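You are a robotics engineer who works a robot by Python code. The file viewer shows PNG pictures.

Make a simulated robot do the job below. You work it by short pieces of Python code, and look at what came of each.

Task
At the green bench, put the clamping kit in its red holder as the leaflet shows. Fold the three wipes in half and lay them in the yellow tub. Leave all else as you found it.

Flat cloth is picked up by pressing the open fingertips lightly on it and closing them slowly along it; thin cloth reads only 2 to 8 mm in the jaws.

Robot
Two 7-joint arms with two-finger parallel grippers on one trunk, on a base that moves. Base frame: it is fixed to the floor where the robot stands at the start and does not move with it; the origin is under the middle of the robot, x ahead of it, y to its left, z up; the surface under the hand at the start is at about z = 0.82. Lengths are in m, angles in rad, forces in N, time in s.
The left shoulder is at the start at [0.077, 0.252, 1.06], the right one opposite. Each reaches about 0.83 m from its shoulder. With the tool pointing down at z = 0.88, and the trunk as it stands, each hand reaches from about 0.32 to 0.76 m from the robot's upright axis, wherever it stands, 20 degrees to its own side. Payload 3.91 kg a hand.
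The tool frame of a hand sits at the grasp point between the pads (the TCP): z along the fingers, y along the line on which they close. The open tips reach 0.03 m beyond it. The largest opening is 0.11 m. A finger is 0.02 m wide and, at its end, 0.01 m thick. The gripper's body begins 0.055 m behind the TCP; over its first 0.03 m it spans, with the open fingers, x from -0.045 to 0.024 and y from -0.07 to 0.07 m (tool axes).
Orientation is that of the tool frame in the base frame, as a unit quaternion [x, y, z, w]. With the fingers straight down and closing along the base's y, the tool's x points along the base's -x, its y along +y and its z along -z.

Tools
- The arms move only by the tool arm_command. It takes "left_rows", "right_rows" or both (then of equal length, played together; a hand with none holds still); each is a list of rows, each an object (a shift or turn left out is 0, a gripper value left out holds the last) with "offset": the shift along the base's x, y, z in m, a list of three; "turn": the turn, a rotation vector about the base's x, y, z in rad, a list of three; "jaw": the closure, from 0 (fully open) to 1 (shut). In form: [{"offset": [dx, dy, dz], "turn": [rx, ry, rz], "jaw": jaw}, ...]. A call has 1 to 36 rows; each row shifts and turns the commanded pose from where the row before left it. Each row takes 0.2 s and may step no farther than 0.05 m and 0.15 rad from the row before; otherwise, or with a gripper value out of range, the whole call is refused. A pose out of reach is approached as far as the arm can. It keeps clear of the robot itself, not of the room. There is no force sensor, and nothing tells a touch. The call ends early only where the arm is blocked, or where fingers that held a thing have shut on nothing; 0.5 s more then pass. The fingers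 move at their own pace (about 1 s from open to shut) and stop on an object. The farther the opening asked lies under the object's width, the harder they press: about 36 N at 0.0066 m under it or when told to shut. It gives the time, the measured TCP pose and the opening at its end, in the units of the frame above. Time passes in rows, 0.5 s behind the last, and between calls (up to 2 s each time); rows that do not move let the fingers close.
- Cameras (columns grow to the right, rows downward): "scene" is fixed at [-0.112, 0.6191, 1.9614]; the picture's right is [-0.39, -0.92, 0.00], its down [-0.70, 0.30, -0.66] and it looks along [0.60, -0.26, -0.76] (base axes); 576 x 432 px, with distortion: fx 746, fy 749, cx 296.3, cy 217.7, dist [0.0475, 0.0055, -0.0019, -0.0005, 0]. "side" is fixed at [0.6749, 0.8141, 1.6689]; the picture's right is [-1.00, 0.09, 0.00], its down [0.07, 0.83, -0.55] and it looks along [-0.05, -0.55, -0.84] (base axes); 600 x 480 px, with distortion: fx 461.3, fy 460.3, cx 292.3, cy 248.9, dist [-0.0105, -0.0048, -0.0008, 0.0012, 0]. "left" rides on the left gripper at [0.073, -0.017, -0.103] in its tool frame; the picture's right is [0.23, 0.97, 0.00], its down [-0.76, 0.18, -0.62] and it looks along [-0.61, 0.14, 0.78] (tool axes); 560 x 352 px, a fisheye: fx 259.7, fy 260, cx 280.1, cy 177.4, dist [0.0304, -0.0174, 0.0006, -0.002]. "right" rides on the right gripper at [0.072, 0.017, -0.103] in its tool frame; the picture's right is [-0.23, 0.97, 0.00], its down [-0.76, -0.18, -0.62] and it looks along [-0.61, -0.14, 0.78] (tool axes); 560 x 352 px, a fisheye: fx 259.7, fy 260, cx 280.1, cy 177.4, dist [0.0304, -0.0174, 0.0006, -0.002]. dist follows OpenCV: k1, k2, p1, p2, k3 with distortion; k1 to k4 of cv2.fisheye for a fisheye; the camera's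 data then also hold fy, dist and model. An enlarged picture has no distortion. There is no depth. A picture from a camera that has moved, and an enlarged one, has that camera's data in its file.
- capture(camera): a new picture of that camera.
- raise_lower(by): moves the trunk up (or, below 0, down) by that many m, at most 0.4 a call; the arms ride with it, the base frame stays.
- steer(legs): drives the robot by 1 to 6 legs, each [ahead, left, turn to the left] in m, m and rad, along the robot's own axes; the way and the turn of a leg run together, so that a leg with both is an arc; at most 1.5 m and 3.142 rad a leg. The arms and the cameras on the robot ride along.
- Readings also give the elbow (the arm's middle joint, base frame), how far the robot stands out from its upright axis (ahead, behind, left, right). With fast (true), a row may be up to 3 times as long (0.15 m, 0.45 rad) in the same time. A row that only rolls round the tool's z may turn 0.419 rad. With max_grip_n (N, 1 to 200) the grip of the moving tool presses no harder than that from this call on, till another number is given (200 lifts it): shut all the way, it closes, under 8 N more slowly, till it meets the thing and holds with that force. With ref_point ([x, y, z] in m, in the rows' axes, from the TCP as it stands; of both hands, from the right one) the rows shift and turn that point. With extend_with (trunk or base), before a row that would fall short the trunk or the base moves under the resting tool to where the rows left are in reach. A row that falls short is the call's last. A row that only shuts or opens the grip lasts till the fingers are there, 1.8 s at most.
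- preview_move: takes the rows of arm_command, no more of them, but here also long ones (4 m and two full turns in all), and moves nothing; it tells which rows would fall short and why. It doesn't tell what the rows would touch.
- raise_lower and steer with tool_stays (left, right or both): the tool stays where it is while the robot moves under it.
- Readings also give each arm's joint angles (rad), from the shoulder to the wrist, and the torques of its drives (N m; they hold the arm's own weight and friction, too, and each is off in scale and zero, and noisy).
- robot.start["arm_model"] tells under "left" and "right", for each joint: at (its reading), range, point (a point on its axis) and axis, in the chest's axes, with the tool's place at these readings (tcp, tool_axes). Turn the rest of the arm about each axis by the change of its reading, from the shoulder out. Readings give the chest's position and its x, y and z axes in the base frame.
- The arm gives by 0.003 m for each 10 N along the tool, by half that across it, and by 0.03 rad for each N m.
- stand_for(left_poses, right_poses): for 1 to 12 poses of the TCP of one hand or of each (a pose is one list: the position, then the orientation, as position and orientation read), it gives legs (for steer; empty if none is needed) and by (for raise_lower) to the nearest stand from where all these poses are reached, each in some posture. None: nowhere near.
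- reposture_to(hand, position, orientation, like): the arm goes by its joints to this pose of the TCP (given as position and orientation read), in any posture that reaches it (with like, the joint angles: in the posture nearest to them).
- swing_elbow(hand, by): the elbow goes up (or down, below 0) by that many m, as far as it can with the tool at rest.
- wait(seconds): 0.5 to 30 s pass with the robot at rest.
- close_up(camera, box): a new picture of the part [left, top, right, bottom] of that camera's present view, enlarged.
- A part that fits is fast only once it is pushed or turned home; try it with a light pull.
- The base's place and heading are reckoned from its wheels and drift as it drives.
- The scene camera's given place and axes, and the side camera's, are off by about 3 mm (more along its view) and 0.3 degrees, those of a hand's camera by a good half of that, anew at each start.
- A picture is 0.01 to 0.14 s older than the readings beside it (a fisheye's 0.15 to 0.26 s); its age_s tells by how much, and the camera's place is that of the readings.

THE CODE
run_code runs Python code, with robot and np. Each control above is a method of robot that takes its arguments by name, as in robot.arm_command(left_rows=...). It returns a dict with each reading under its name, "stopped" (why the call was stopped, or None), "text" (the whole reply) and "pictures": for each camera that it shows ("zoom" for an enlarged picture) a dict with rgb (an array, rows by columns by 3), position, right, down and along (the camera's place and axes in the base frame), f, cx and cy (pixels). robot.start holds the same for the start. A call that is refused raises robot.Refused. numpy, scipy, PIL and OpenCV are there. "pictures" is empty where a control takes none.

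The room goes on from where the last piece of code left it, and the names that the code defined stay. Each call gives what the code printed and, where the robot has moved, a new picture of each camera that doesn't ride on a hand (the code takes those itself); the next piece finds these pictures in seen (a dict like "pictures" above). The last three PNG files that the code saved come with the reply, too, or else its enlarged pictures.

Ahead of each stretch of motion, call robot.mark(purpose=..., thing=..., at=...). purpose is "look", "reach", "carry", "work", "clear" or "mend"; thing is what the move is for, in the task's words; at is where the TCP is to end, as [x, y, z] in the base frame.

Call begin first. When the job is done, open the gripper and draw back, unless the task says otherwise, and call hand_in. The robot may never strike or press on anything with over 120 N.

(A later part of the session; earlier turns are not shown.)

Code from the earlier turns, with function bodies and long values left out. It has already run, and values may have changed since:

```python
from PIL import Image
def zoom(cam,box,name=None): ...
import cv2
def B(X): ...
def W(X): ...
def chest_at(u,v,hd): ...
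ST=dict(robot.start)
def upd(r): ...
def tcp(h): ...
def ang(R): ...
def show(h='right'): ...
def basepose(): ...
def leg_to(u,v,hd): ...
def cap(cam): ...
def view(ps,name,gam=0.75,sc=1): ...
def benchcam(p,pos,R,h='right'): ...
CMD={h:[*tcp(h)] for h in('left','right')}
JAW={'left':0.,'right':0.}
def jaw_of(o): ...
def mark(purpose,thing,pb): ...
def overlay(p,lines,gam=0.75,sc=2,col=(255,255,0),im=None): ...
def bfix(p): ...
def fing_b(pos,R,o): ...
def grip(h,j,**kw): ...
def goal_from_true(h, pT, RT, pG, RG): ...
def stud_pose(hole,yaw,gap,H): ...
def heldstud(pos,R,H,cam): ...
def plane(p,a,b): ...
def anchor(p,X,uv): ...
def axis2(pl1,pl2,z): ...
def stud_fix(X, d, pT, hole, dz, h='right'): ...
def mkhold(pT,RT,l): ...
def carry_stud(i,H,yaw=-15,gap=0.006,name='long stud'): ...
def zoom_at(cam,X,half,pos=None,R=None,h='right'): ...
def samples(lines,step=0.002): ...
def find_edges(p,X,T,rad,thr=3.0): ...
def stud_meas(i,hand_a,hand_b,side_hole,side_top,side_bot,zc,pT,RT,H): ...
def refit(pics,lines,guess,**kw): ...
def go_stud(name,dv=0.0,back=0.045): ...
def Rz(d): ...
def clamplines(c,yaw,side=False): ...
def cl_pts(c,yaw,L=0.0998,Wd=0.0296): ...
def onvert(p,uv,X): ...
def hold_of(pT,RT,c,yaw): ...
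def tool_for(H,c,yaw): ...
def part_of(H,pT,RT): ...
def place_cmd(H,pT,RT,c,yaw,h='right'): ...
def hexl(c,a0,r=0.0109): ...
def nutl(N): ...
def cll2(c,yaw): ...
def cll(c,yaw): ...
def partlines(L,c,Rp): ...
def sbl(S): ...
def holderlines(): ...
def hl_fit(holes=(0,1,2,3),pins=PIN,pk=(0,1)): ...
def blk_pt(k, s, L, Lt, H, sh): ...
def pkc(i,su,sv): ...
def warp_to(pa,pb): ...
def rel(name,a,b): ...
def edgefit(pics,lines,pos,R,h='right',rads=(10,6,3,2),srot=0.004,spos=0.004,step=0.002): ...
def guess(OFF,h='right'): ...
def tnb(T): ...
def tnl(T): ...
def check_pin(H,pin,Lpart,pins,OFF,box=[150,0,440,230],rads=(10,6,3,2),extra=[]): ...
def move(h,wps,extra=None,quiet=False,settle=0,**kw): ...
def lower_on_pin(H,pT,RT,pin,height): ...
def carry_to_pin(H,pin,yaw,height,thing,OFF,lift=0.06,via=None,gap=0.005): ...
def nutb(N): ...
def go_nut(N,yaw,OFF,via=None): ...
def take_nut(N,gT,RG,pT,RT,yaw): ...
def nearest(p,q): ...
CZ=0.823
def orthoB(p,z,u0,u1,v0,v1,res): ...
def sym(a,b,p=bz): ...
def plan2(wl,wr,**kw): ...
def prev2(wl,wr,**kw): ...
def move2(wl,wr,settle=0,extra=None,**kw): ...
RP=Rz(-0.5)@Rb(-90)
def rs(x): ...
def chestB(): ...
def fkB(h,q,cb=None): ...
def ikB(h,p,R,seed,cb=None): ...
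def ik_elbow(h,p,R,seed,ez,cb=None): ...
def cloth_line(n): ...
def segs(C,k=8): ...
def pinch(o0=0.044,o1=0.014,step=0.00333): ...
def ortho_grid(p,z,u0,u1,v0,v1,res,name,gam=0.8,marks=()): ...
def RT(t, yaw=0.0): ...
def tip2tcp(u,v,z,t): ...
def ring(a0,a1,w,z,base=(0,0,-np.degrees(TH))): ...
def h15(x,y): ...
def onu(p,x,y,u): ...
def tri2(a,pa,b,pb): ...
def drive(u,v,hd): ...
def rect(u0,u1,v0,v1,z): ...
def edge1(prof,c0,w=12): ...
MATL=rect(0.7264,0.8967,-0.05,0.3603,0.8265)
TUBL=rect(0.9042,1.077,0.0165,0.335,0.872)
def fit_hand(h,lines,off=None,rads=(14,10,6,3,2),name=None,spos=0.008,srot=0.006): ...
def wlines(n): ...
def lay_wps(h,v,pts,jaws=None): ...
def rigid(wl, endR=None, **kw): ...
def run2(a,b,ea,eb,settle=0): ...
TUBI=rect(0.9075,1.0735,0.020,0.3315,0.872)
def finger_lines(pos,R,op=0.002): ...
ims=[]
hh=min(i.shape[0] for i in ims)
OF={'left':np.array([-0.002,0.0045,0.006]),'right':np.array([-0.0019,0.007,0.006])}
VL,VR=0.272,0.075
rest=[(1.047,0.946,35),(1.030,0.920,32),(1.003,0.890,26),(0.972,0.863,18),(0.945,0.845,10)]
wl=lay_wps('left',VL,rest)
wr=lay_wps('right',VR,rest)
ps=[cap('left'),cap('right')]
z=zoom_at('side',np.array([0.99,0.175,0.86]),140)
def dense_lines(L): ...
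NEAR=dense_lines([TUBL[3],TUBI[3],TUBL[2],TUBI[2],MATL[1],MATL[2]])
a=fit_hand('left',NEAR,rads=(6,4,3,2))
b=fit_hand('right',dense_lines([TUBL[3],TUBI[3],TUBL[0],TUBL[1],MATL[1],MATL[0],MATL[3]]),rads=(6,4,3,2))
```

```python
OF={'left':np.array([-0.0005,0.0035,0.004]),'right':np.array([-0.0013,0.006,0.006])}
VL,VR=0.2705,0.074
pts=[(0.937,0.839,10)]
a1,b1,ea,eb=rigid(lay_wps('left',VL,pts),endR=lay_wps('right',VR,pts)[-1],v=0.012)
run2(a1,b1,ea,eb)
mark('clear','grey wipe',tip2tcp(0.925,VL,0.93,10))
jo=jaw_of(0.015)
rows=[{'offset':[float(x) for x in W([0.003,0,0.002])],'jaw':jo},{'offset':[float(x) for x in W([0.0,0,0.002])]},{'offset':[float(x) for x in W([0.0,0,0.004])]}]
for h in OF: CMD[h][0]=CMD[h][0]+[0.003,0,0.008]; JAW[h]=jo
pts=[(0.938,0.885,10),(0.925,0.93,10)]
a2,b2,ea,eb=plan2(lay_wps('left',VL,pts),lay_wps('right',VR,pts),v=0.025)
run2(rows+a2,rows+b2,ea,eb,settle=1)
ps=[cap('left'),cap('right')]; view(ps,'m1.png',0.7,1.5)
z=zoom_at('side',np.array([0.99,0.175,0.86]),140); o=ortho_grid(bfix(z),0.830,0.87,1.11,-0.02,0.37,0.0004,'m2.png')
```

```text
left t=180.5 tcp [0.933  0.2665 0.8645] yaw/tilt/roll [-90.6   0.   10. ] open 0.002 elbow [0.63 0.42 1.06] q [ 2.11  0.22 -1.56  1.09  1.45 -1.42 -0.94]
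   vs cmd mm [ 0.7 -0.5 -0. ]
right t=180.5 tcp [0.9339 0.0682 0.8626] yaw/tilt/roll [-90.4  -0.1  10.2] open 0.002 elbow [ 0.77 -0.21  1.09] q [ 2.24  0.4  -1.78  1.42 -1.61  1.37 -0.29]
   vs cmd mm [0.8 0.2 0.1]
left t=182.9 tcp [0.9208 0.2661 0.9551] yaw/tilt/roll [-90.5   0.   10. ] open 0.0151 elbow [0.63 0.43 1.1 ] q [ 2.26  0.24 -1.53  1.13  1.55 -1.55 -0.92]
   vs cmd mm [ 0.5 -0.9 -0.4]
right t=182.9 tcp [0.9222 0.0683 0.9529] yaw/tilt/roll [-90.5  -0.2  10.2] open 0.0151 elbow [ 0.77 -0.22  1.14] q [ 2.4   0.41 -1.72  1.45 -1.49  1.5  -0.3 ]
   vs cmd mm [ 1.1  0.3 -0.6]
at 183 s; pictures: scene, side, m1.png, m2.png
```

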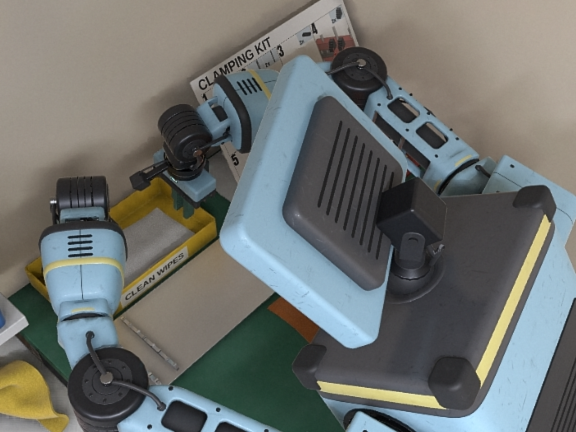

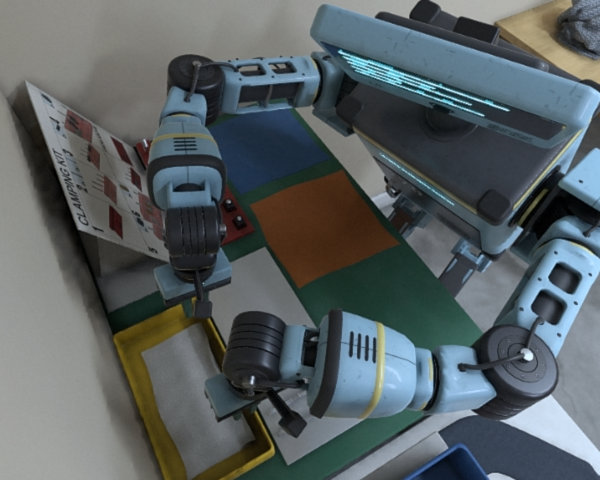

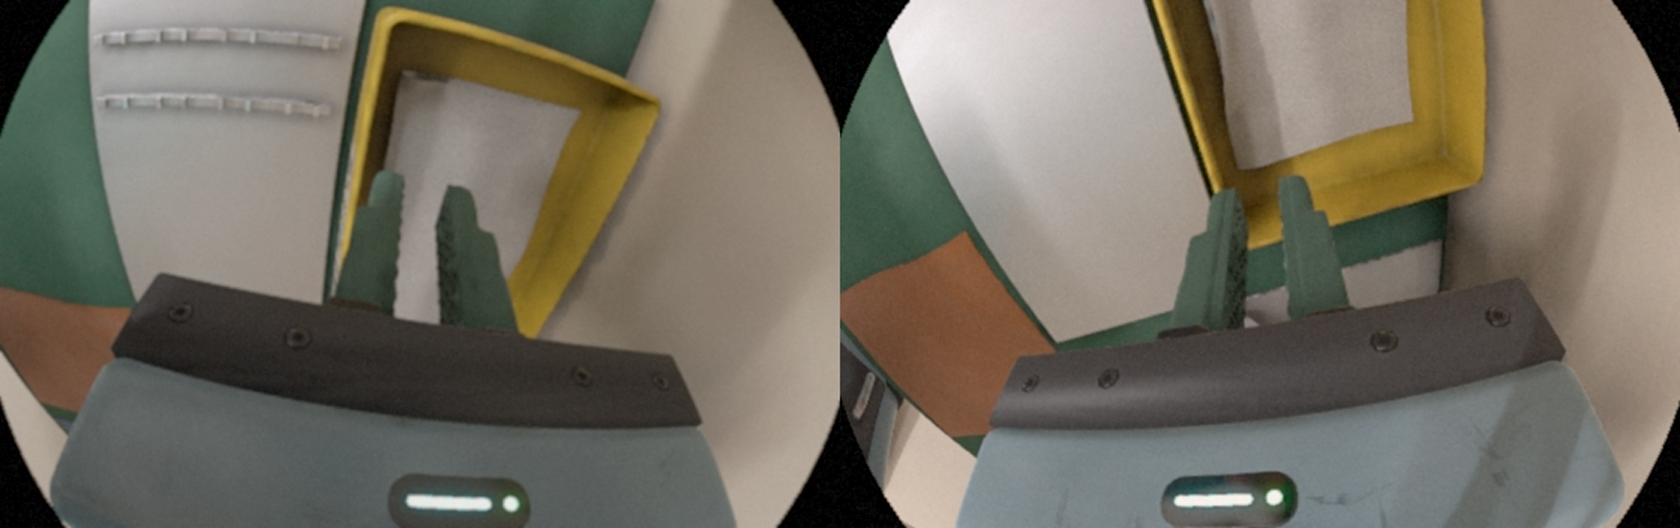

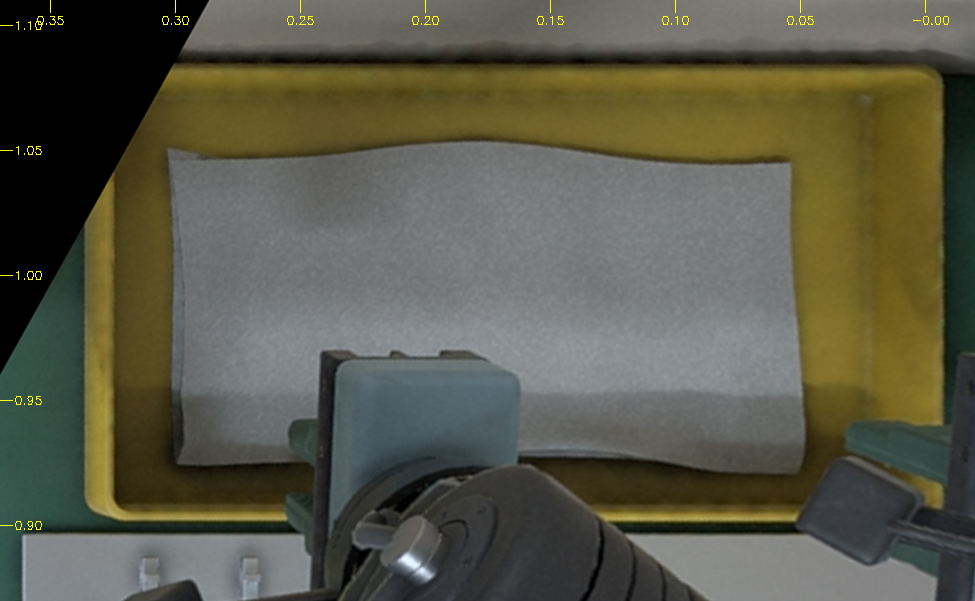

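```python
zo=bfix(zoom_at('side',np.array([0.585,-0.04,0.823]),100))
o=orthoB(zo,CZ,0.42,0.75,-0.20,0.12,0.0004).astype(float)
m=((o[...,0]-o[...,1])>18)&(o[...,0]>o[...,2]*1.6)
from scipy import ndimage as ndi
lab,n=ndi.label(ndi.binary_opening(m,iterations=2)); m=ndi.binary_fill_holes(lab==np.argmax(np.bincount(lab.ravel())[1:])+1)
def midline(m,u1,v1,res):
    ii,jj=np.nonzero(m); P=np.c_[u1-ii*res,v1-jj*res]; c=P.mean(0)
    (cx,cy),(w_,h_),an=cv2.minAreaRect(P.astype(np.float32)); an=(an+45)%90-45
    # orientation from the fourth moment of the square
    zc=(P[:,0]-c[0])+1j*(P[:,1]-c[1]); an4=np.degrees(np.angle(-(zc**4).mean()))/4
    print('area',len(P)*res*res,'centre',np.round(c,4),'rect',np.round([w_,h_,an],4),'moment angle',round(an4,2))
    Q=(P-c)@Rz(an4)[:2,:2]
    for vv in(-0.115,-0.1,-0.05,0,0.05,0.1,0.115):
        s_=Q[abs(Q[:,1]-vv)<0.002,0]; print('  v',vv,'near %.4f far %.4f mid %.4f'%(s_.min(),s_.max(),(s_.min()+s_.max())/2))
    s_=Q[abs(Q[:,0])<0.003,1]; print('  side edges at the middle',s_.min().round(4),s_.max().round(4))
    return c,an4
co,ao=midline(m,0.75,0.12,0.0004)
im=np.ascontiguousarray((255*(o/255).clip(0,1)**0.7).astype(np.uint8)); cs,_=cv2.findContours(m.astype(np.uint8),cv2.RETR_EXTERNAL,cv2.CHAIN_APPROX_NONE); cv2.drawContours(im,cs,-1,(0,255,255),1); Image.fromarray(im).save('n1.png')
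```

```text
area 0.06199680000000001 centre [ 0.5866 -0.0462] rect [ 0.2558  0.26   -2.5097] moment angle -3.11
  v -0.115 near -0.1273 far 0.1239 mid -0.0017
  v -0.1 near -0.1257 far 0.1231 mid -0.0013
  v -0.05 near -0.1222 far 0.1250 mid 0.0014
  v 0 near -0.1241 far 0.1292 mid 0.0026
  v 0.05 near -0.1231 far 0.1249 mid 0.0009
  v 0.1 near -0.1275 far 0.1206 mid -0.0035
  v 0.115 near -0.1308 far 0.1198 mid -0.0055
  side edges at the middle -0.1283 0.125
at 183 s; pictures: n1.png
```

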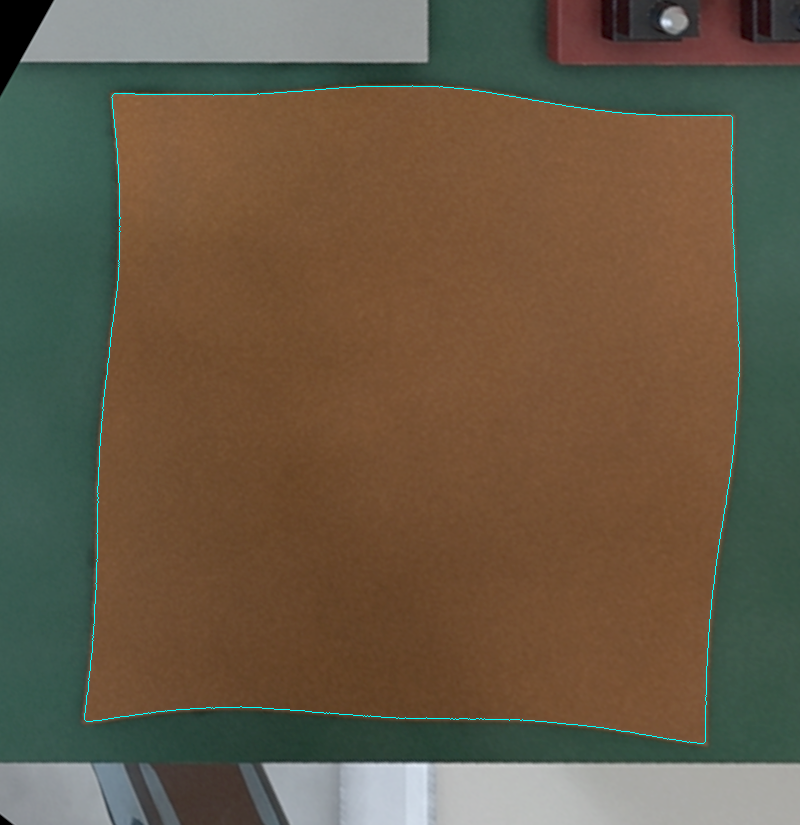

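```python
PGo={'left':np.array([0.588,0.052,0.8535]),'right':np.array([0.5807,-0.146,0.8535])}; RPo=Rz(-2.2)@RP
def ride(p,R,b0,b1):
    Rr=Rz(b1[2]-b0[2]); return Rr@(p-[b0[0],b0[1],0])+[b1[0],b1[1],0],Rr@R
def check_stand(stand,PGx,RPx,zs=(0.95,0.85,1.03)):
    cb=chest_at(*stand); print('stand',stand)
    for h in('left','right'):
        q=np.array(ST[h+'_joint angles']); out=[]
        for z_ in zs:
            p=np.array([PGx[h][0],PGx[h][1],z_]); q=ikB(h,p,RPx,q,cb)[0]; pp,RR,pts=fkB(h,q,cb)
            rel=Rz(-stand[2])@(pts[5]-[stand[0],stand[1],0])
            out.append('%.0fmm el(%.2f %.2f %.2f) wr(%.2f %.2f) q'%(np.linalg.norm(pp-p)*1000,*pts[3],*rel[:2])+str(np.round(q,1)))
        print('  ',h,'\n        '.join(out))
for st in[(0.08,0.06,-10),(0.14,0.03,-6),(0.16,0.0,0),(0.14,0.06,-12)]: check_stand(st,PGo,RPo)
```

```text
stand (0.08, 0.06, -10)
   left 0mm el(0.53 0.35 1.10) wr(0.50 0.08) q[ 2.3  0.4 -1.5  1.7  1.7 -1.7 -0.2]
        0mm el(0.53 0.35 1.05) wr(0.50 0.08) q[ 2.1  0.4 -1.6  1.7  1.5 -1.5 -0.1]
        0mm el(0.52 0.34 1.14) wr(0.50 0.08) q[ 2.4  0.4 -1.4  1.6  1.8 -1.8 -0.2]
   right 0mm el(0.38 -0.38 1.13) wr(0.53 -0.12) q[ 2.4  0.5 -1.7  1.7 -1.4  1.6 -0.6]
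        0mm el(0.39 -0.38 1.08) wr(0.53 -0.12) q[ 2.2  0.5 -1.8  1.7 -1.5  1.4 -0.5]
        0mm el(0.38 -0.37 1.17) wr(0.53 -0.12) q[ 2.5  0.5 -1.6  1.6 -1.2  1.7 -0.6]
stand (0.14, 0.03, -6)
   left 0mm el(0.56 0.36 1.11) wr(0.44 0.07) q[ 2.3  0.5 -1.5  1.9  1.7 -1.7 -0. ]
        0mm el(0.57 0.36 1.05) wr(0.44 0.07) q[ 2.1  0.5 -1.6  1.9  1.5 -1.5 -0. ]
        0mm el(0.56 0.35 1.15) wr(0.44 0.07) q[ 2.4  0.4 -1.4  1.8  1.9 -1.8 -0.1]
   right 0mm el(0.45 -0.43 1.14) wr(0.46 -0.13) q[ 2.4  0.6 -1.7  2.  -1.3  1.6 -0.3]
        0mm el(0.46 -0.43 1.09) wr(0.46 -0.13) q[ 2.3  0.6 -1.8  2.  -1.5  1.4 -0.3]
        0mm el(0.44 -0.42 1.18) wr(0.46 -0.13) q[ 2.5  0.6 -1.6  1.9 -1.2  1.7 -0.3]
stand (0.16, 0.0, 0)
   left 0mm el(0.55 0.36 1.11) wr(0.43 0.05) q[ 2.3  0.4 -1.5  1.9  1.7 -1.7 -0.1]
        0mm el(0.55 0.36 1.05) wr(0.43 0.05) q[ 2.1  0.4 -1.6  2.   1.5 -1.5 -0.1]
        0mm el(0.54 0.35 1.15) wr(0.43 0.05) q[ 2.4  0.4 -1.4  1.8  1.9 -1.8 -0.1]
   right 0mm el(0.50 -0.44 1.14) wr(0.42 -0.15) q[ 2.4  0.7 -1.7  2.1 -1.3  1.5 -0.1]
        0mm el(0.51 -0.44 1.09) wr(0.42 -0.15) q[ 2.3  0.7 -1.8  2.1 -1.6  1.4 -0.1]
        0mm el(0.49 -0.44 1.18) wr(0.42 -0.15) q[ 2.6  0.7 -1.6  2.  -1.1  1.7 -0.2]
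stand (0.14, 0.06, -12)
   left 0mm el(0.59 0.36 1.11) wr(0.44 0.09) q[ 2.3  0.5 -1.5  2.   1.7 -1.7  0.1]
        0mm el(0.59 0.36 1.05) wr(0.44 0.09) q[ 2.1  0.5 -1.6  2.   1.5 -1.5  0.1]
        0mm el(0.58 0.35 1.15) wr(0.44 0.09) q[ 2.4  0.5 -1.4  1.9  1.9 -1.8  0. ]
   right 0mm el(0.42 -0.41 1.14) wr(0.47 -0.11) q[ 2.4  0.5 -1.7  1.9 -1.3  1.6 -0.4]
        0mm el(0.43 -0.41 1.09) wr(0.47 -0.11) q[ 2.3  0.5 -1.8  1.9 -1.5  1.4 -0.4]
        0mm el(0.41 -0.40 1.18) wr(0.47 -0.11) q[ 2.5  0.5 -1.6  1.8 -1.2  1.7 -0.5]
at 183 s; pictures: none, as the robot has not moved
```

```python
def prepos(stand,PGx,RPx,z=0.95,jaw=jaw_of(0.044)):
    b0=basepose(); w={}
    for h in('left','right'):
        p,R=ride(np.array([PGx[h][0],PGx[h][1],z])-OF[h],RPx,stand,b0); w[h]=[(p,R,jaw)]; print(h,np.round(p,3),np.round(ang(R),1))
    return w
def drive_check(stand):
    b0=np.array(basepose()); a,l,th=leg_to(*stand); mn={}
    for s in np.linspace(0,1,11):
        t=th*s; V=np.array([[np.sin(t),-(1-np.cos(t))],[1-np.cos(t),np.sin(t)]])/th if abs(th)>1e-4 else np.eye(2)*s
        d=Rz(b0[2])[:2,:2]@V@[a,l]; b=(b0[0]+d[0],b0[1]+d[1],b0[2]+np.degrees(t))
        f=lambda X:np.round(ride(X,np.eye(3),b0,b)[0],2)
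        print(np.round(b,2),'R el',f(B(ST['right_elbow'])),'L el',f(B(ST['left_elbow'])),'R tcp',f(tcp('right')[0]),'L tcp',f(tcp('left')[0]))
STo=(0.08,0.06,-10)
w=prepos(STo,PGo,RPo)
mark('reach','orange wipe',PGo['left'])
if prev2(w['left'],w['right']):
    move2(w['left'],w['right'])
    drive_check(STo)
```

```text
left [0.779 0.234 0.946] [-68.9  -0.    0. ]
right [0.854 0.048 0.944] [-68.9  -0.    0. ]
6 rows: every row is in reach
left t=184.6 tcp [0.779  0.2338 0.9456] yaw/tilt/roll [-68.9   0.1   0.4] open 0.0441 elbow [0.6  0.48 1.1 ] q [ 2.27  0.42 -1.52  1.7   1.7  -1.66 -0.15]
   vs cmd mm [ 0.3 -0.6 -0.4]
right t=184.6 tcp [0.8547 0.0483 0.9436] yaw/tilt/roll [-68.6  -0.3   0. ] open 0.0441 elbow [ 0.76 -0.25  1.13] q [ 2.37  0.51 -1.67  1.64 -1.36  1.57 -0.58]
   vs cmd mm [ 1.  -0.1 -0.4]
[ 0.31  0.04 13.83] R el [ 0.76 -0.25  1.13] L el [0.6  0.48 1.1 ] R tcp [0.85 0.05 0.94] L tcp [0.78 0.23 0.95]
[ 0.29  0.04 11.44] R el [ 0.73 -0.27  1.13] L el [0.6  0.47 1.1 ] R tcp [0.83 0.02 0.94] L tcp [0.76 0.21 0.95]
[0.26 0.04 9.06] R el [ 0.69 -0.29  1.13] L el [0.59 0.46 1.1 ] R tcp [ 0.81 -0.    0.94] L tcp [0.75 0.19 0.95]
[0.24 0.04 6.68] R el [ 0.66 -0.31  1.13] L el [0.58 0.44 1.1 ] R tcp [ 0.78 -0.02  0.94] L tcp [0.73 0.17 0.95]
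[0.22 0.04 4.3 ] R el [ 0.62 -0.32  1.13] L el [0.58 0.43 1.1 ] R tcp [ 0.76 -0.05  0.94] L tcp [0.71 0.15 0.95]
[0.19 0.04 1.91] R el [ 0.58 -0.34  1.13] L el [0.57 0.41 1.1 ] R tcp [ 0.73 -0.07  0.94] L tcp [0.69 0.13 0.95]
[ 0.17  0.04 -0.47] R el [ 0.54 -0.35  1.13] L el [0.56 0.4  1.1 ] R tcp [ 0.7  -0.09  0.94] L tcp [0.67 0.11 0.95]
[ 0.15  0.04 -2.85] R el [ 0.5  -0.36  1.13] L el [0.55 0.39 1.1 ] R tcp [ 0.67 -0.1   0.94] L tcp [0.65 0.1  0.95]
[ 0.12  0.05 -5.23] R el [ 0.46 -0.37  1.13] L el [0.55 0.37 1.1 ] R tcp [ 0.64 -0.12  0.94] L tcp [0.63 0.08 0.95]
[ 0.1   0.05 -7.62] R el [ 0.42 -0.38  1.13] L el [0.54 0.36 1.1 ] R tcp [ 0.61 -0.14  0.94] L tcp [0.61 0.06 0.95]
[  0.08   0.06 -10.  ] R el [ 0.38 -0.39  1.13] L el [0.53 0.35 1.1 ] R tcp [ 0.58 -0.15  0.94] L tcp [0.59 0.05 0.95]
at 185 s; pictures: scene, side
```

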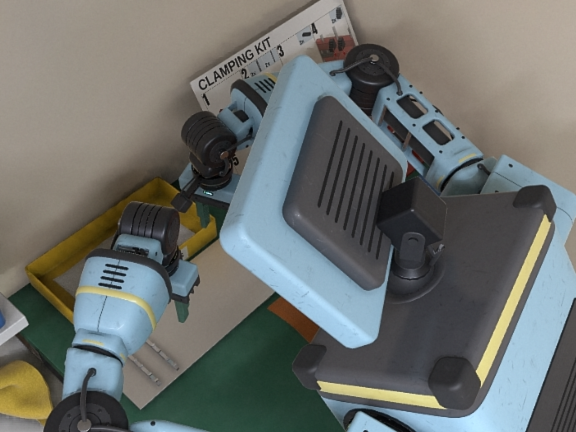

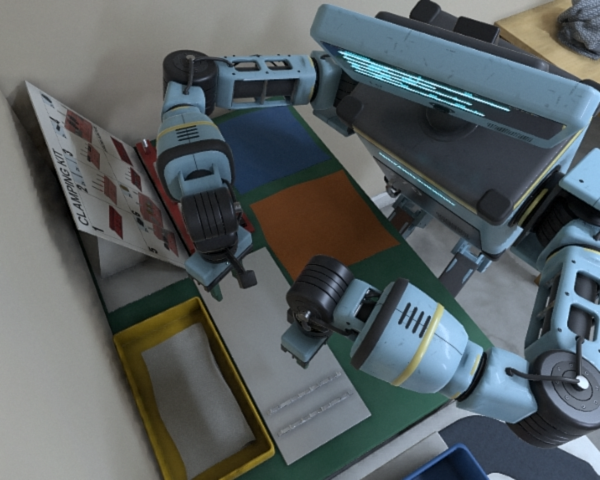

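```python
r=drive(0.08,0.064,-10)
robot.wait(seconds=0.5)
ML=dense_lines(MATL)
Lo=wlines('orange'); Lb=wlines('blue')
a=fit_hand('left',ML+Lo); b=fit_hand('right',ML+Lo+Lb)
Image.fromarray(np.vstack([a[3],b[3]])).save('o1.png')
```

```text
left t=186.7 tcp [0.5886 0.0507 0.9462] yaw/tilt/roll [-92.8   0.1   0.1] open 0.0441 elbow [0.53 0.35 1.1 ] q [ 2.27  0.42 -1.52  1.7   1.71 -1.66 -0.16]
right t=186.7 tcp [ 0.5824 -0.1492  0.944 ] yaw/tilt/roll [-92.6  -0.3  -0. ] open 0.0441 elbow [ 0.38 -0.38  1.13] q [ 2.37  0.51 -1.67  1.64 -1.36  1.57 -0.58]
base [  0.0825   0.0701 -10.0076]
edgefit d [ 1.22 -0.65  1.62] rot [-0.18  0.11 -0.17] n 608 inl 554 med 0.2
left true [0.5893 0.0536 0.9518] OFF [0.7 2.9 5.6] ang [-92.4   0.3  -0. ]
edgefit d [-1.21 -2.72 -2.07] rot [0.61 0.09 0.17] n 632 inl 462 med 0.41
right true [ 0.5799 -0.146   0.9479] OFF [-2.5  3.3  3.9] ang [-91.9  -0.9  -0.1]
at 187 s; pictures: scene, side, o1.png
```

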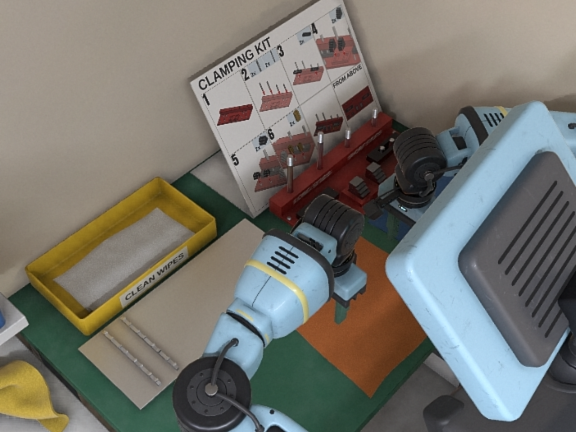

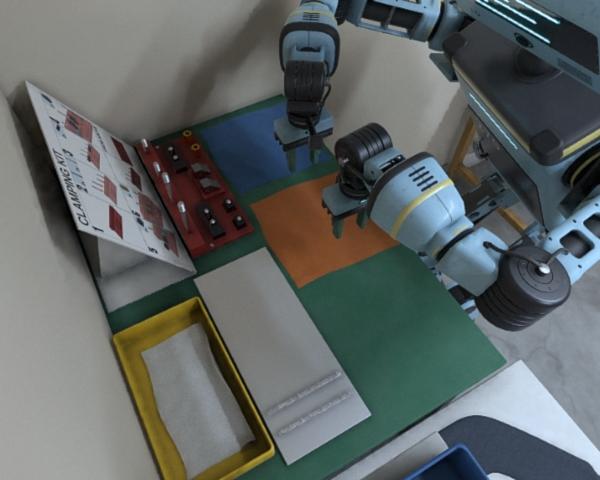

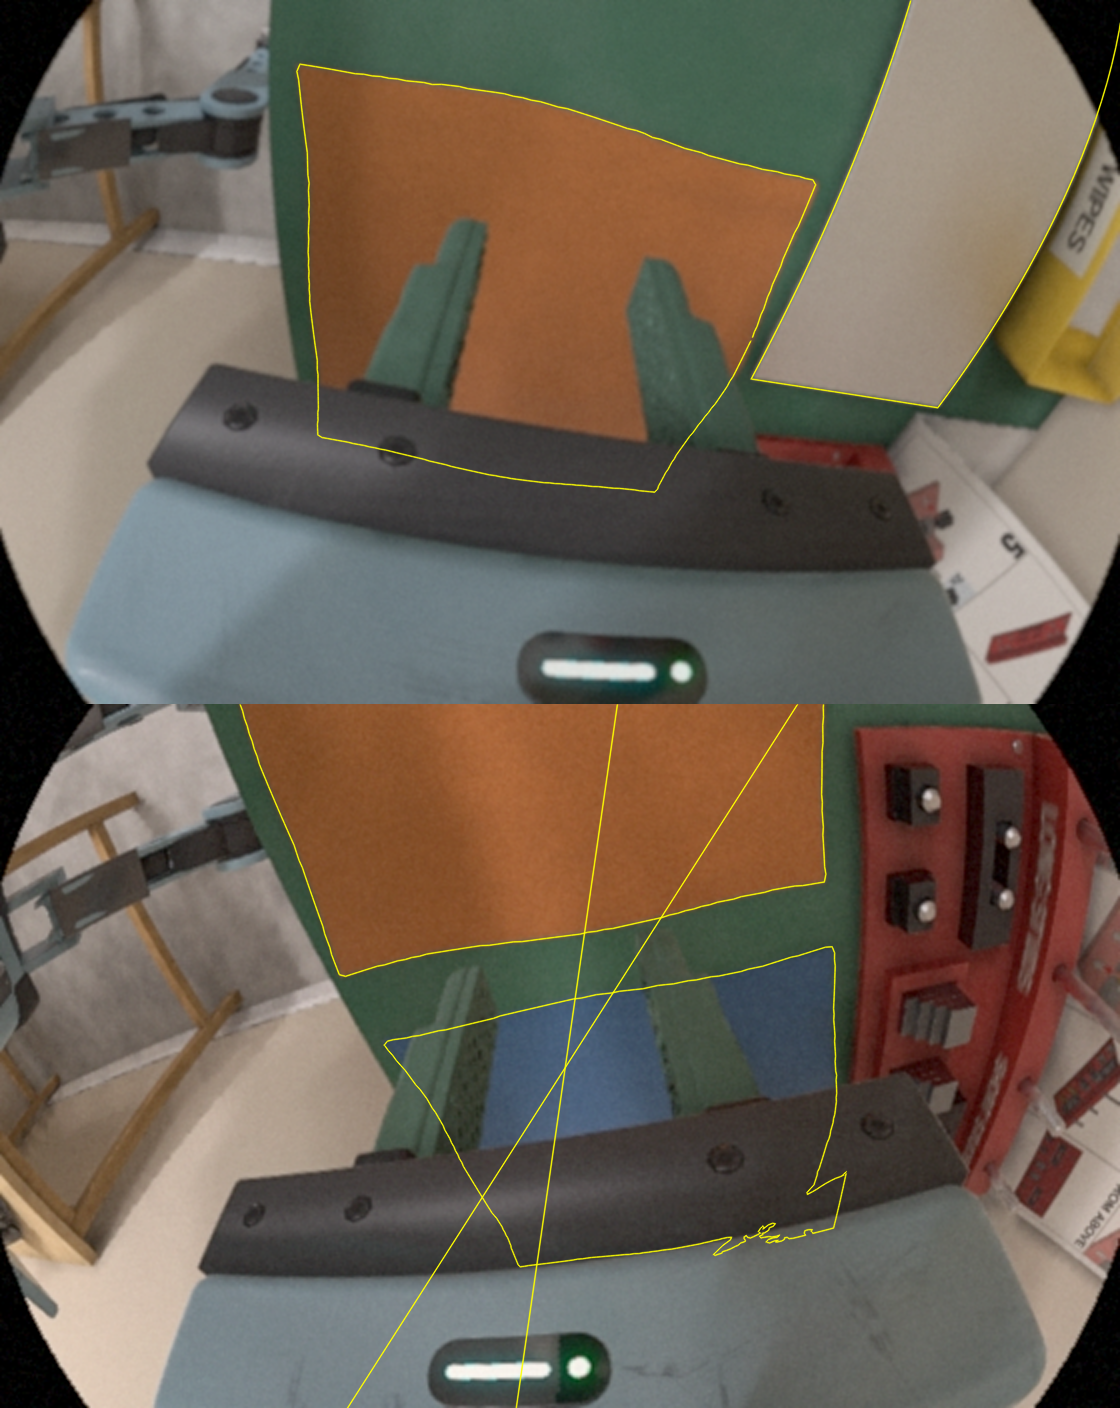

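```python
b=fit_hand('right',Lo+[l for l in Lb if l[0,1]>-0.33],srot=0.003)
OF={'left':a[2].copy(),'right':b[2].copy()}
def descend(PGx,RPx,zl=0.8467,zr=0.8474):
    w={}
    for h,z_ in(('left',zl),('right',zr)):
        t=PGx[h]-OF[h]; t[2]=z_; w[h]=[(t+[0,0,0.03],RPx),(t,RPx)]
    if prev2(w['left'],w['right'],v=0.02): move2(w['left'],w['right'],v=0.02,settle=1)
mark('reach','orange wipe',PGo['left'])
descend(PGo,RPo)
ps=[cap('left'),cap('right')]; view(ps,'p1.png',0.7,1.5)
```

```text
edgefit d [ 1.85 -4.42 -8.73] rot [-0.04  0.03  0.16] n 365 inl 286 med 0.43
right true [ 0.583  -0.1477  0.9413] OFF [ 0.6  1.6 -2.7] ang [-91.9  -0.2  -0.1]
7 rows: every row is in reach
left t=189.0 tcp [0.5872 0.0488 0.849 ] yaw/tilt/roll [-92.9   0.1   0.1] open 0.0441 elbow [0.53 0.35 1.05] q [ 2.12  0.42 -1.61  1.72  1.55 -1.52 -0.14]
   vs cmd mm [-0.1 -0.3  2.3]
right t=189.0 tcp [ 0.5798 -0.1474  0.8483] yaw/tilt/roll [-92.6  -0.1   0.1] open 0.0441 elbow [ 0.39 -0.38  1.08] q [ 2.22  0.51 -1.74  1.68 -1.51  1.43 -0.55]
   vs cmd mm [-0.4  0.2  0.9]
at 189 s; pictures: scene, side, p1.png
```

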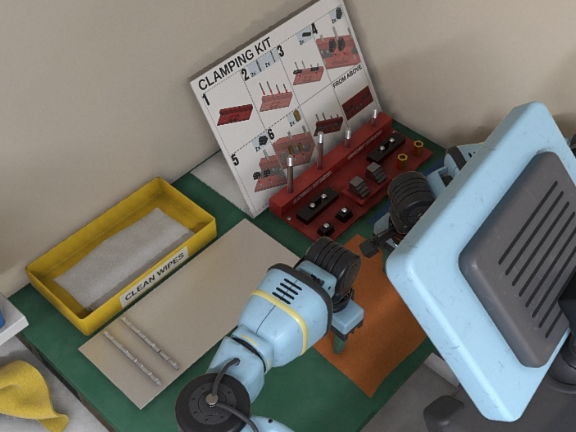

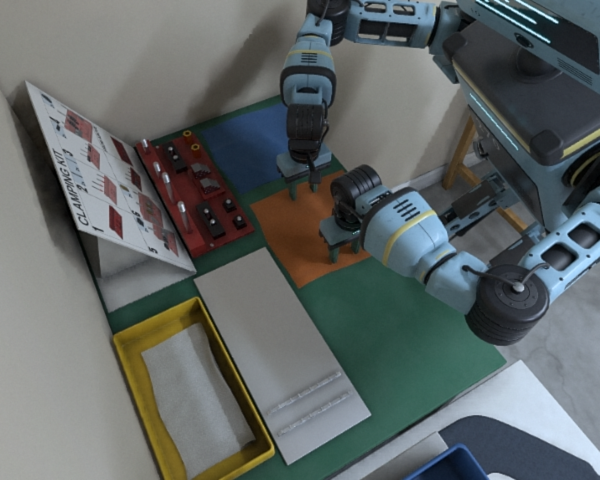

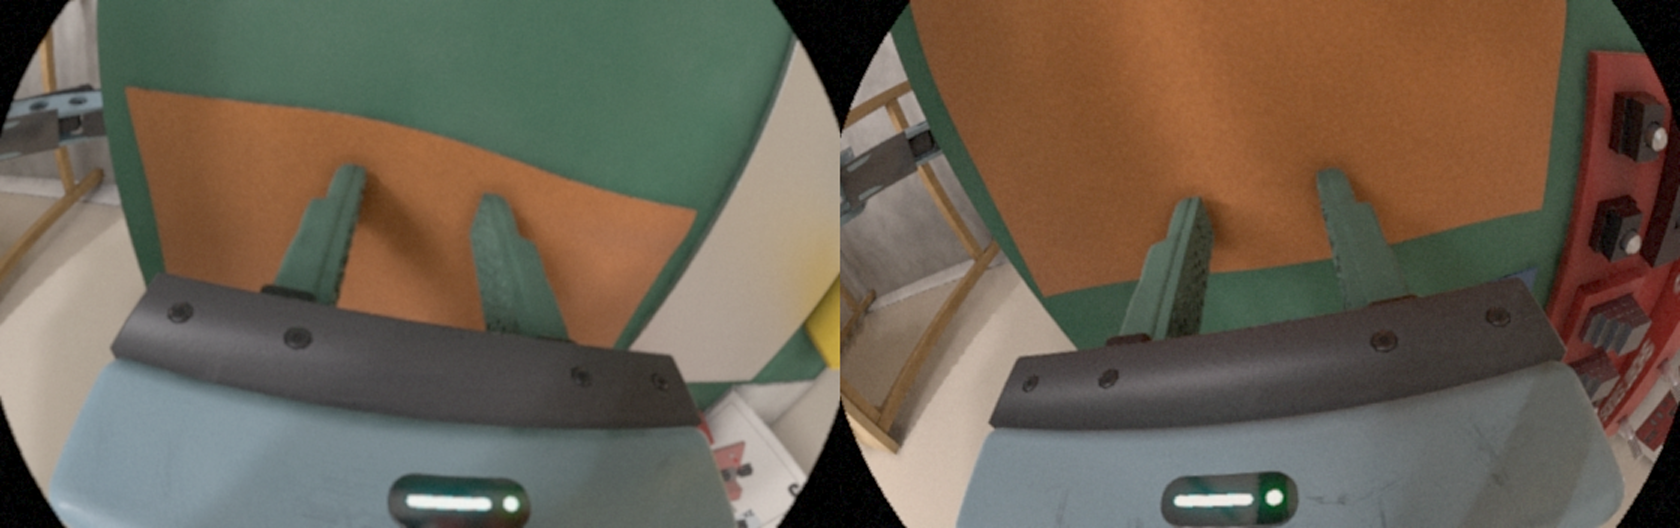

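```python
a=fit_hand('left',Lo,off=np.array([0.0007,0.003,0.005]),rads=(8,5,3,2),srot=0.003); b=fit_hand('right',Lo,off=np.array([-0.002,0.003,0.005]),rads=(8,5,3,2),srot=0.003)
ims=[]
for h,f in(('left',a),('right',b)):
    zz=bfix(zoom_at('side',f[0]+0.02*f[1][:,2],30))
    ims.append(overlay(zz,finger_lines(f[0],f[1],0.044),sc=1.0,gam=0.6))
Image.fromarray(np.hstack(ims)).save('q1.png'); Image.fromarray(np.vstack([a[3],b[3]])).save('q2.png')
```

```text
edgefit d [-0.7  -0.11 -0.03] rot [-0.05 -0.01 -0.03] n 262 inl 223 med 0.21
left true [0.5872 0.0517 0.854 ] OFF [-0.   2.9  5. ] ang [-92.3   0.1   0.1]
edgefit d [-0.54  2.28  0.59] rot [0.07 0.11 0.2 ] n 229 inl 225 med 0.18
right true [ 0.5772 -0.1421  0.8539] OFF [-2.5  5.3  5.6] ang [-91.9  -0.1  -0. ]
at 189 s; pictures: q1.png, q2.png
```

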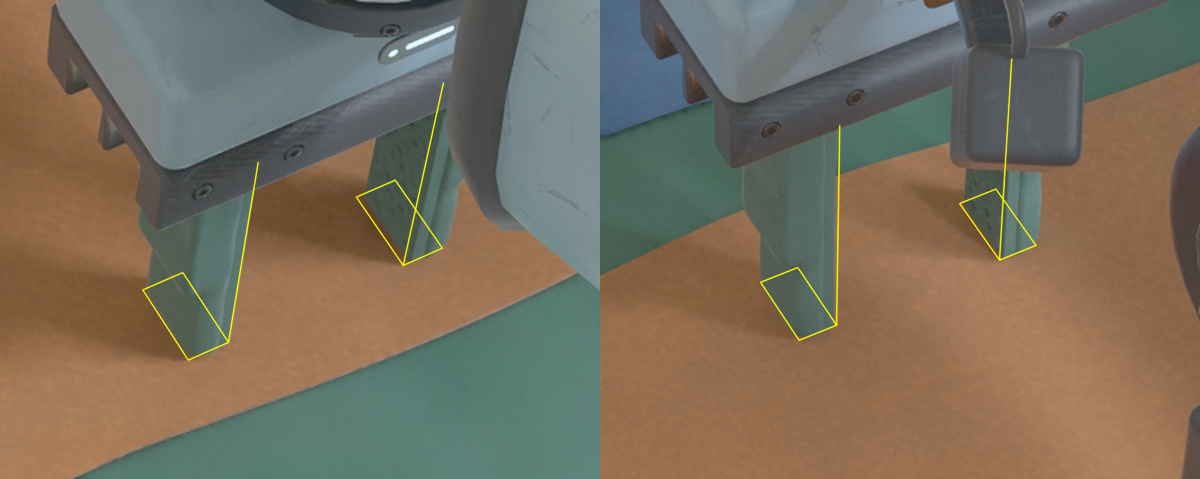

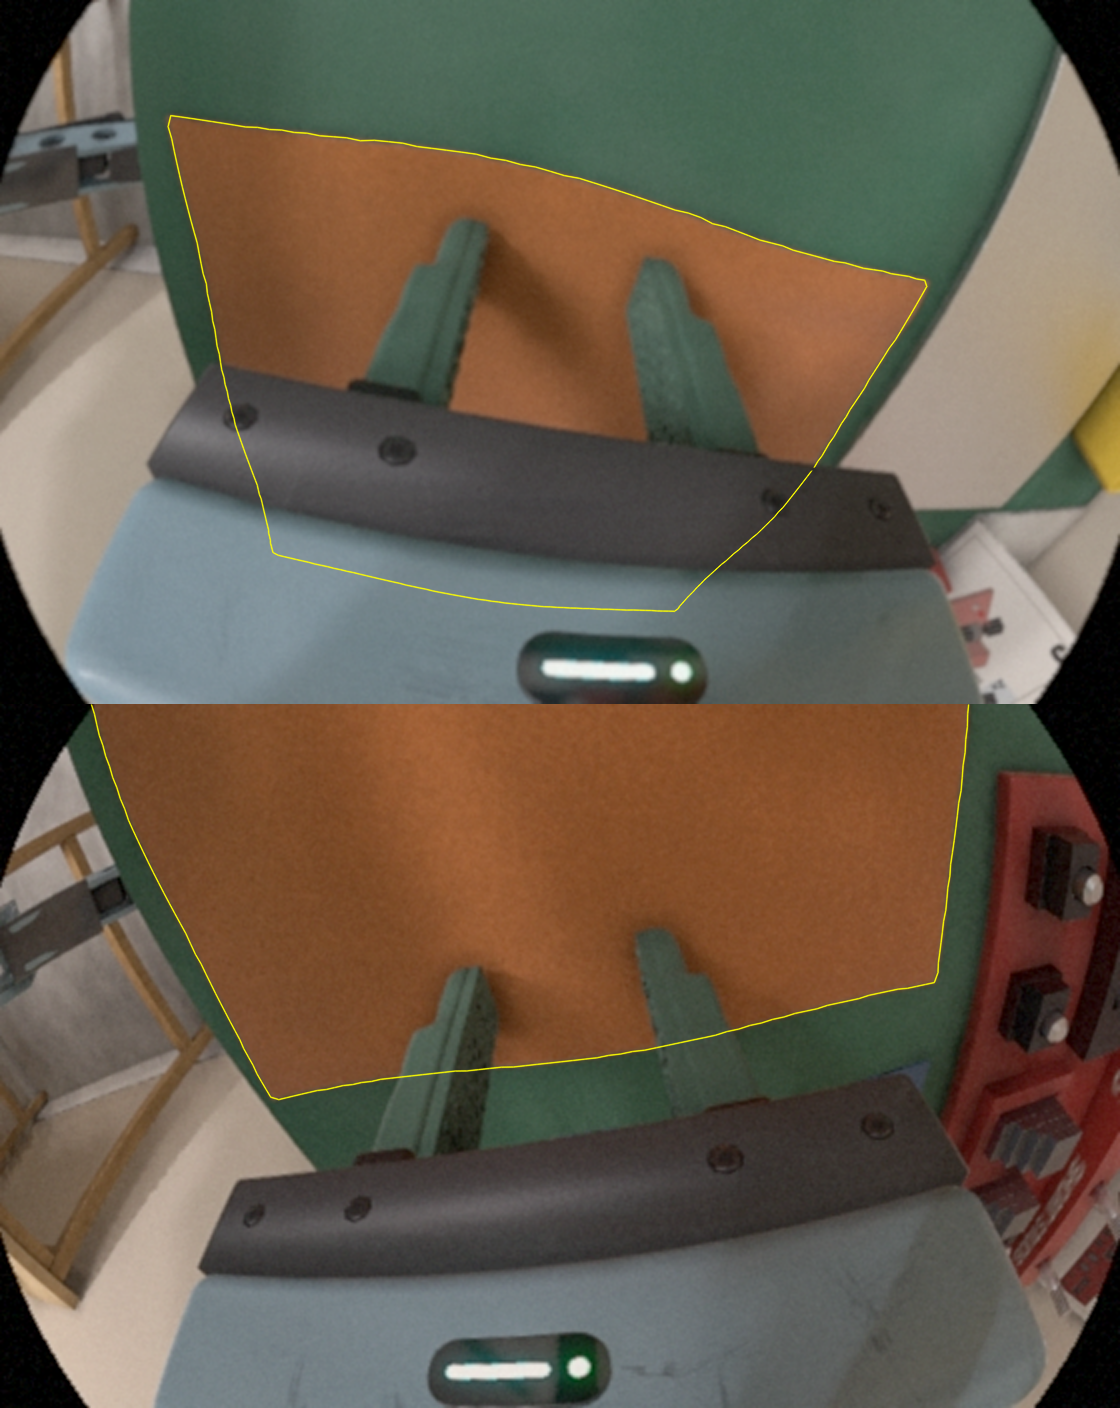

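```python
OF={'left':a[2].copy(),'right':b[2].copy()}
def pinch(dl=0.,dr=0.,o0=0.044,o1=0.014,step=0.00333):
    os_=np.arange(o0-step,o1-1e-4,-step)
    def rows(d): return ([{'offset':[0.,0.,float(d)]}] if (dl or dr) else [])+[{'offset':[0.,0.,0.],'jaw':jaw_of(o)} for o in os_]+[{'offset':[0.,0.,0.],'jaw':1.0}]
    r=upd(robot.arm_command(left_rows=rows(dl),right_rows=rows(dr)))
    CMD['left'][0]=CMD['left'][0]+[0,0,dl]; CMD['right'][0]=CMD['right'][0]+[0,0,dr]
    for h in('left','right'): JAW[h]=1.0; show(h); print('   vs cmd mm',np.round((tcp(h)[0]-CMD[h][0])*1000,1))
    return r
mark('work','orange wipe',PGo['left'])
r=pinch(0.,-0.001)
ps=[cap('left'),cap('right')]; view(ps,'r1.png',0.7,1.5)
z=zoom_at('side',np.array([0.585,-0.04,0.83]),100); ortho_grid(bfix(z),0.824,0.42,0.76,-0.21,0.13,0.0005,'r2.png',marks=[a[0],b[0]])
```

```text
left t=192.6 tcp [0.5863 0.0481 0.8491] yaw/tilt/roll [-92.8   0.1   0.2] open 0.0017 elbow [0.53 0.35 1.05] q [ 2.12  0.42 -1.61  1.73  1.55 -1.52 -0.14]
   vs cmd mm [-0.9 -1.   2.4]
right t=192.6 tcp [ 0.5798 -0.1472  0.8483] yaw/tilt/roll [-92.9  -0.1   0.3] open 0.002 elbow [ 0.39 -0.38  1.08] q [ 2.22  0.51 -1.74  1.68 -1.52  1.43 -0.54]
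   vs cmd mm [-0.3  0.4  1.9]
at 193 s; pictures: scene, side, r1.png, r2.png
```

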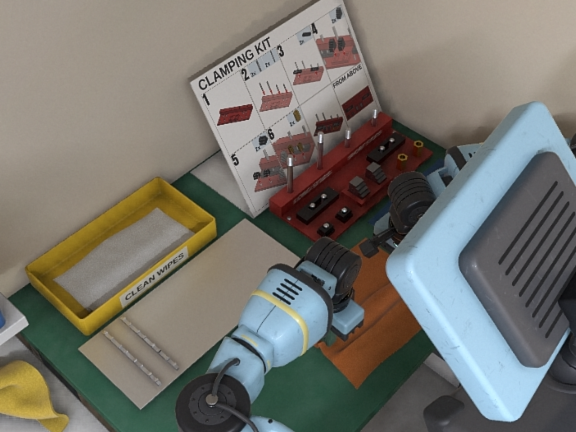

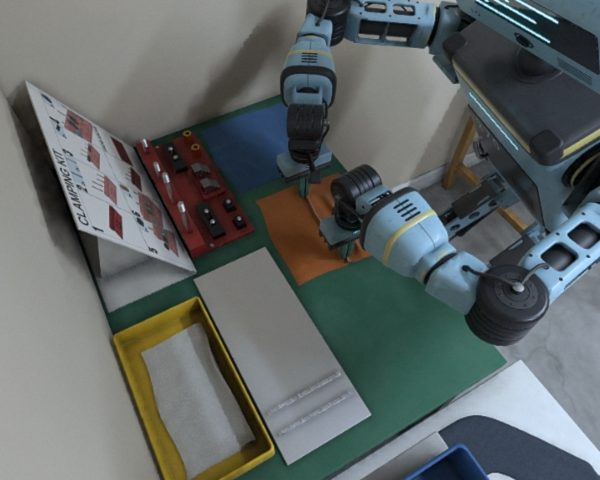

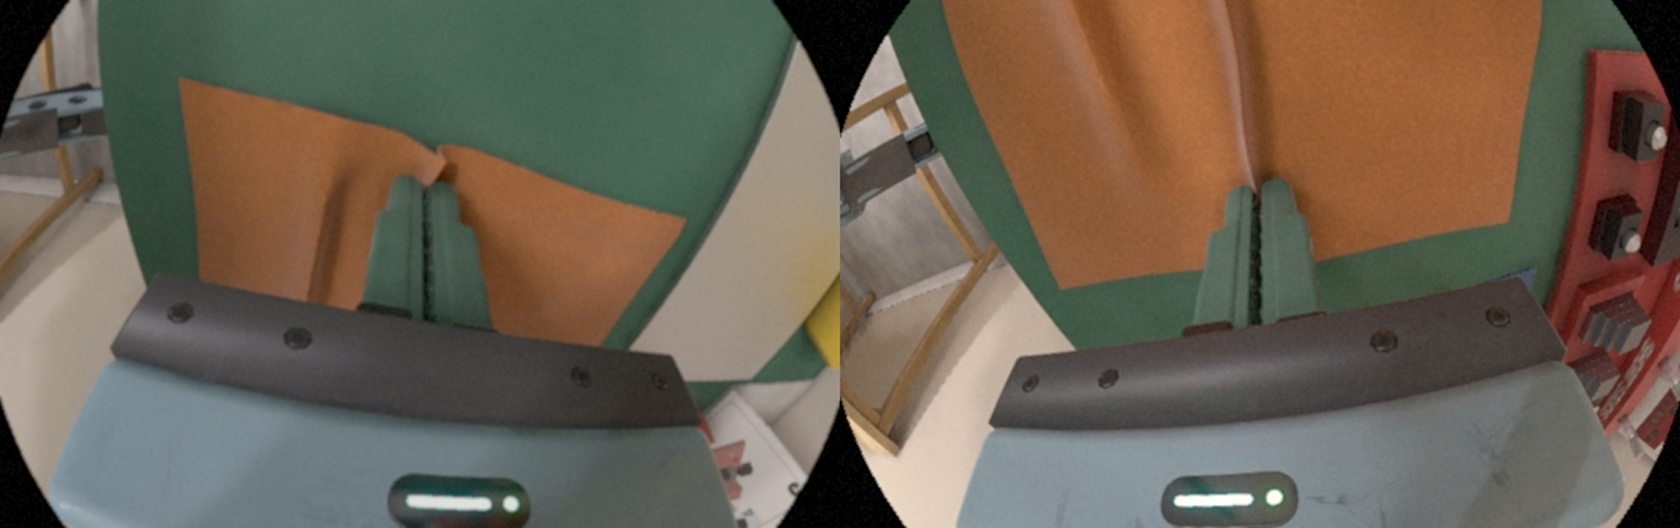

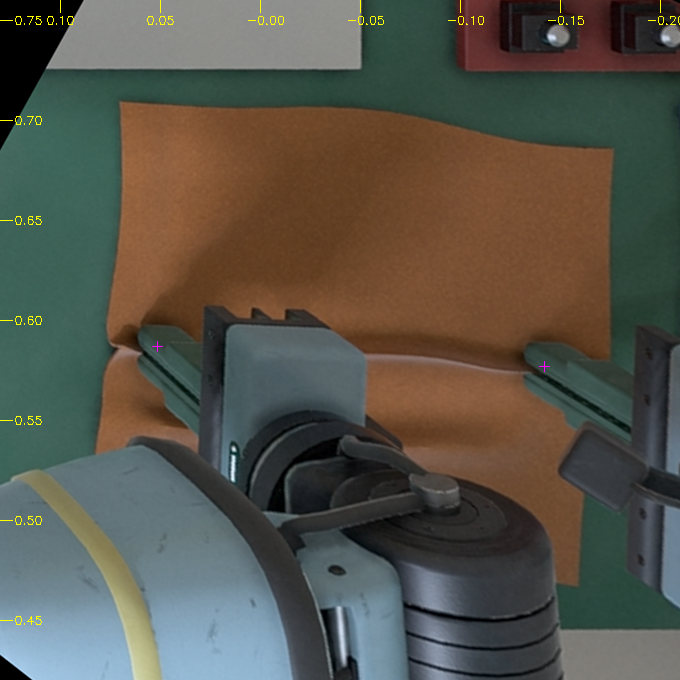

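```python
pl=cap('left'); pos,R=guess(OF['left'],'left')
o2=ortho_grid(benchcam(pl,pos,R,'left'),0.824,0.42,0.76,-0.08,0.13,0.0005,None,marks=[pos])
sc_=bfix(zoom_at('scene',np.array([0.57,0.0,0.83]),110))
o3=ortho_grid(sc_,0.824,0.42,0.76,-0.21,0.13,0.0005,None,marks=[pos])
Image.fromarray(np.hstack([o2,o3])).save('s1.png')
z1=zoom_at('side',np.array([0.575,0.06,0.83]),25); z2=zoom('left',[200,50,360,170]); z3=zoom_at('scene',np.array([0.575,0.06,0.83]),45)
def hcat(ps,H=520,gam=0.7):
    return np.hstack([cv2.resize((255*(p['rgb']/255.)**gam).astype(np.uint8),(int(p['rgb'].shape[1]*H/p['rgb'].shape[0]),H),interpolation=cv2.INTER_CUBIC) for p in ps])
Image.fromarray(hcat([z1,z2,z3])).save('s2.png')
```

```text
at 193 s; pictures: s1.png, s2.png
```

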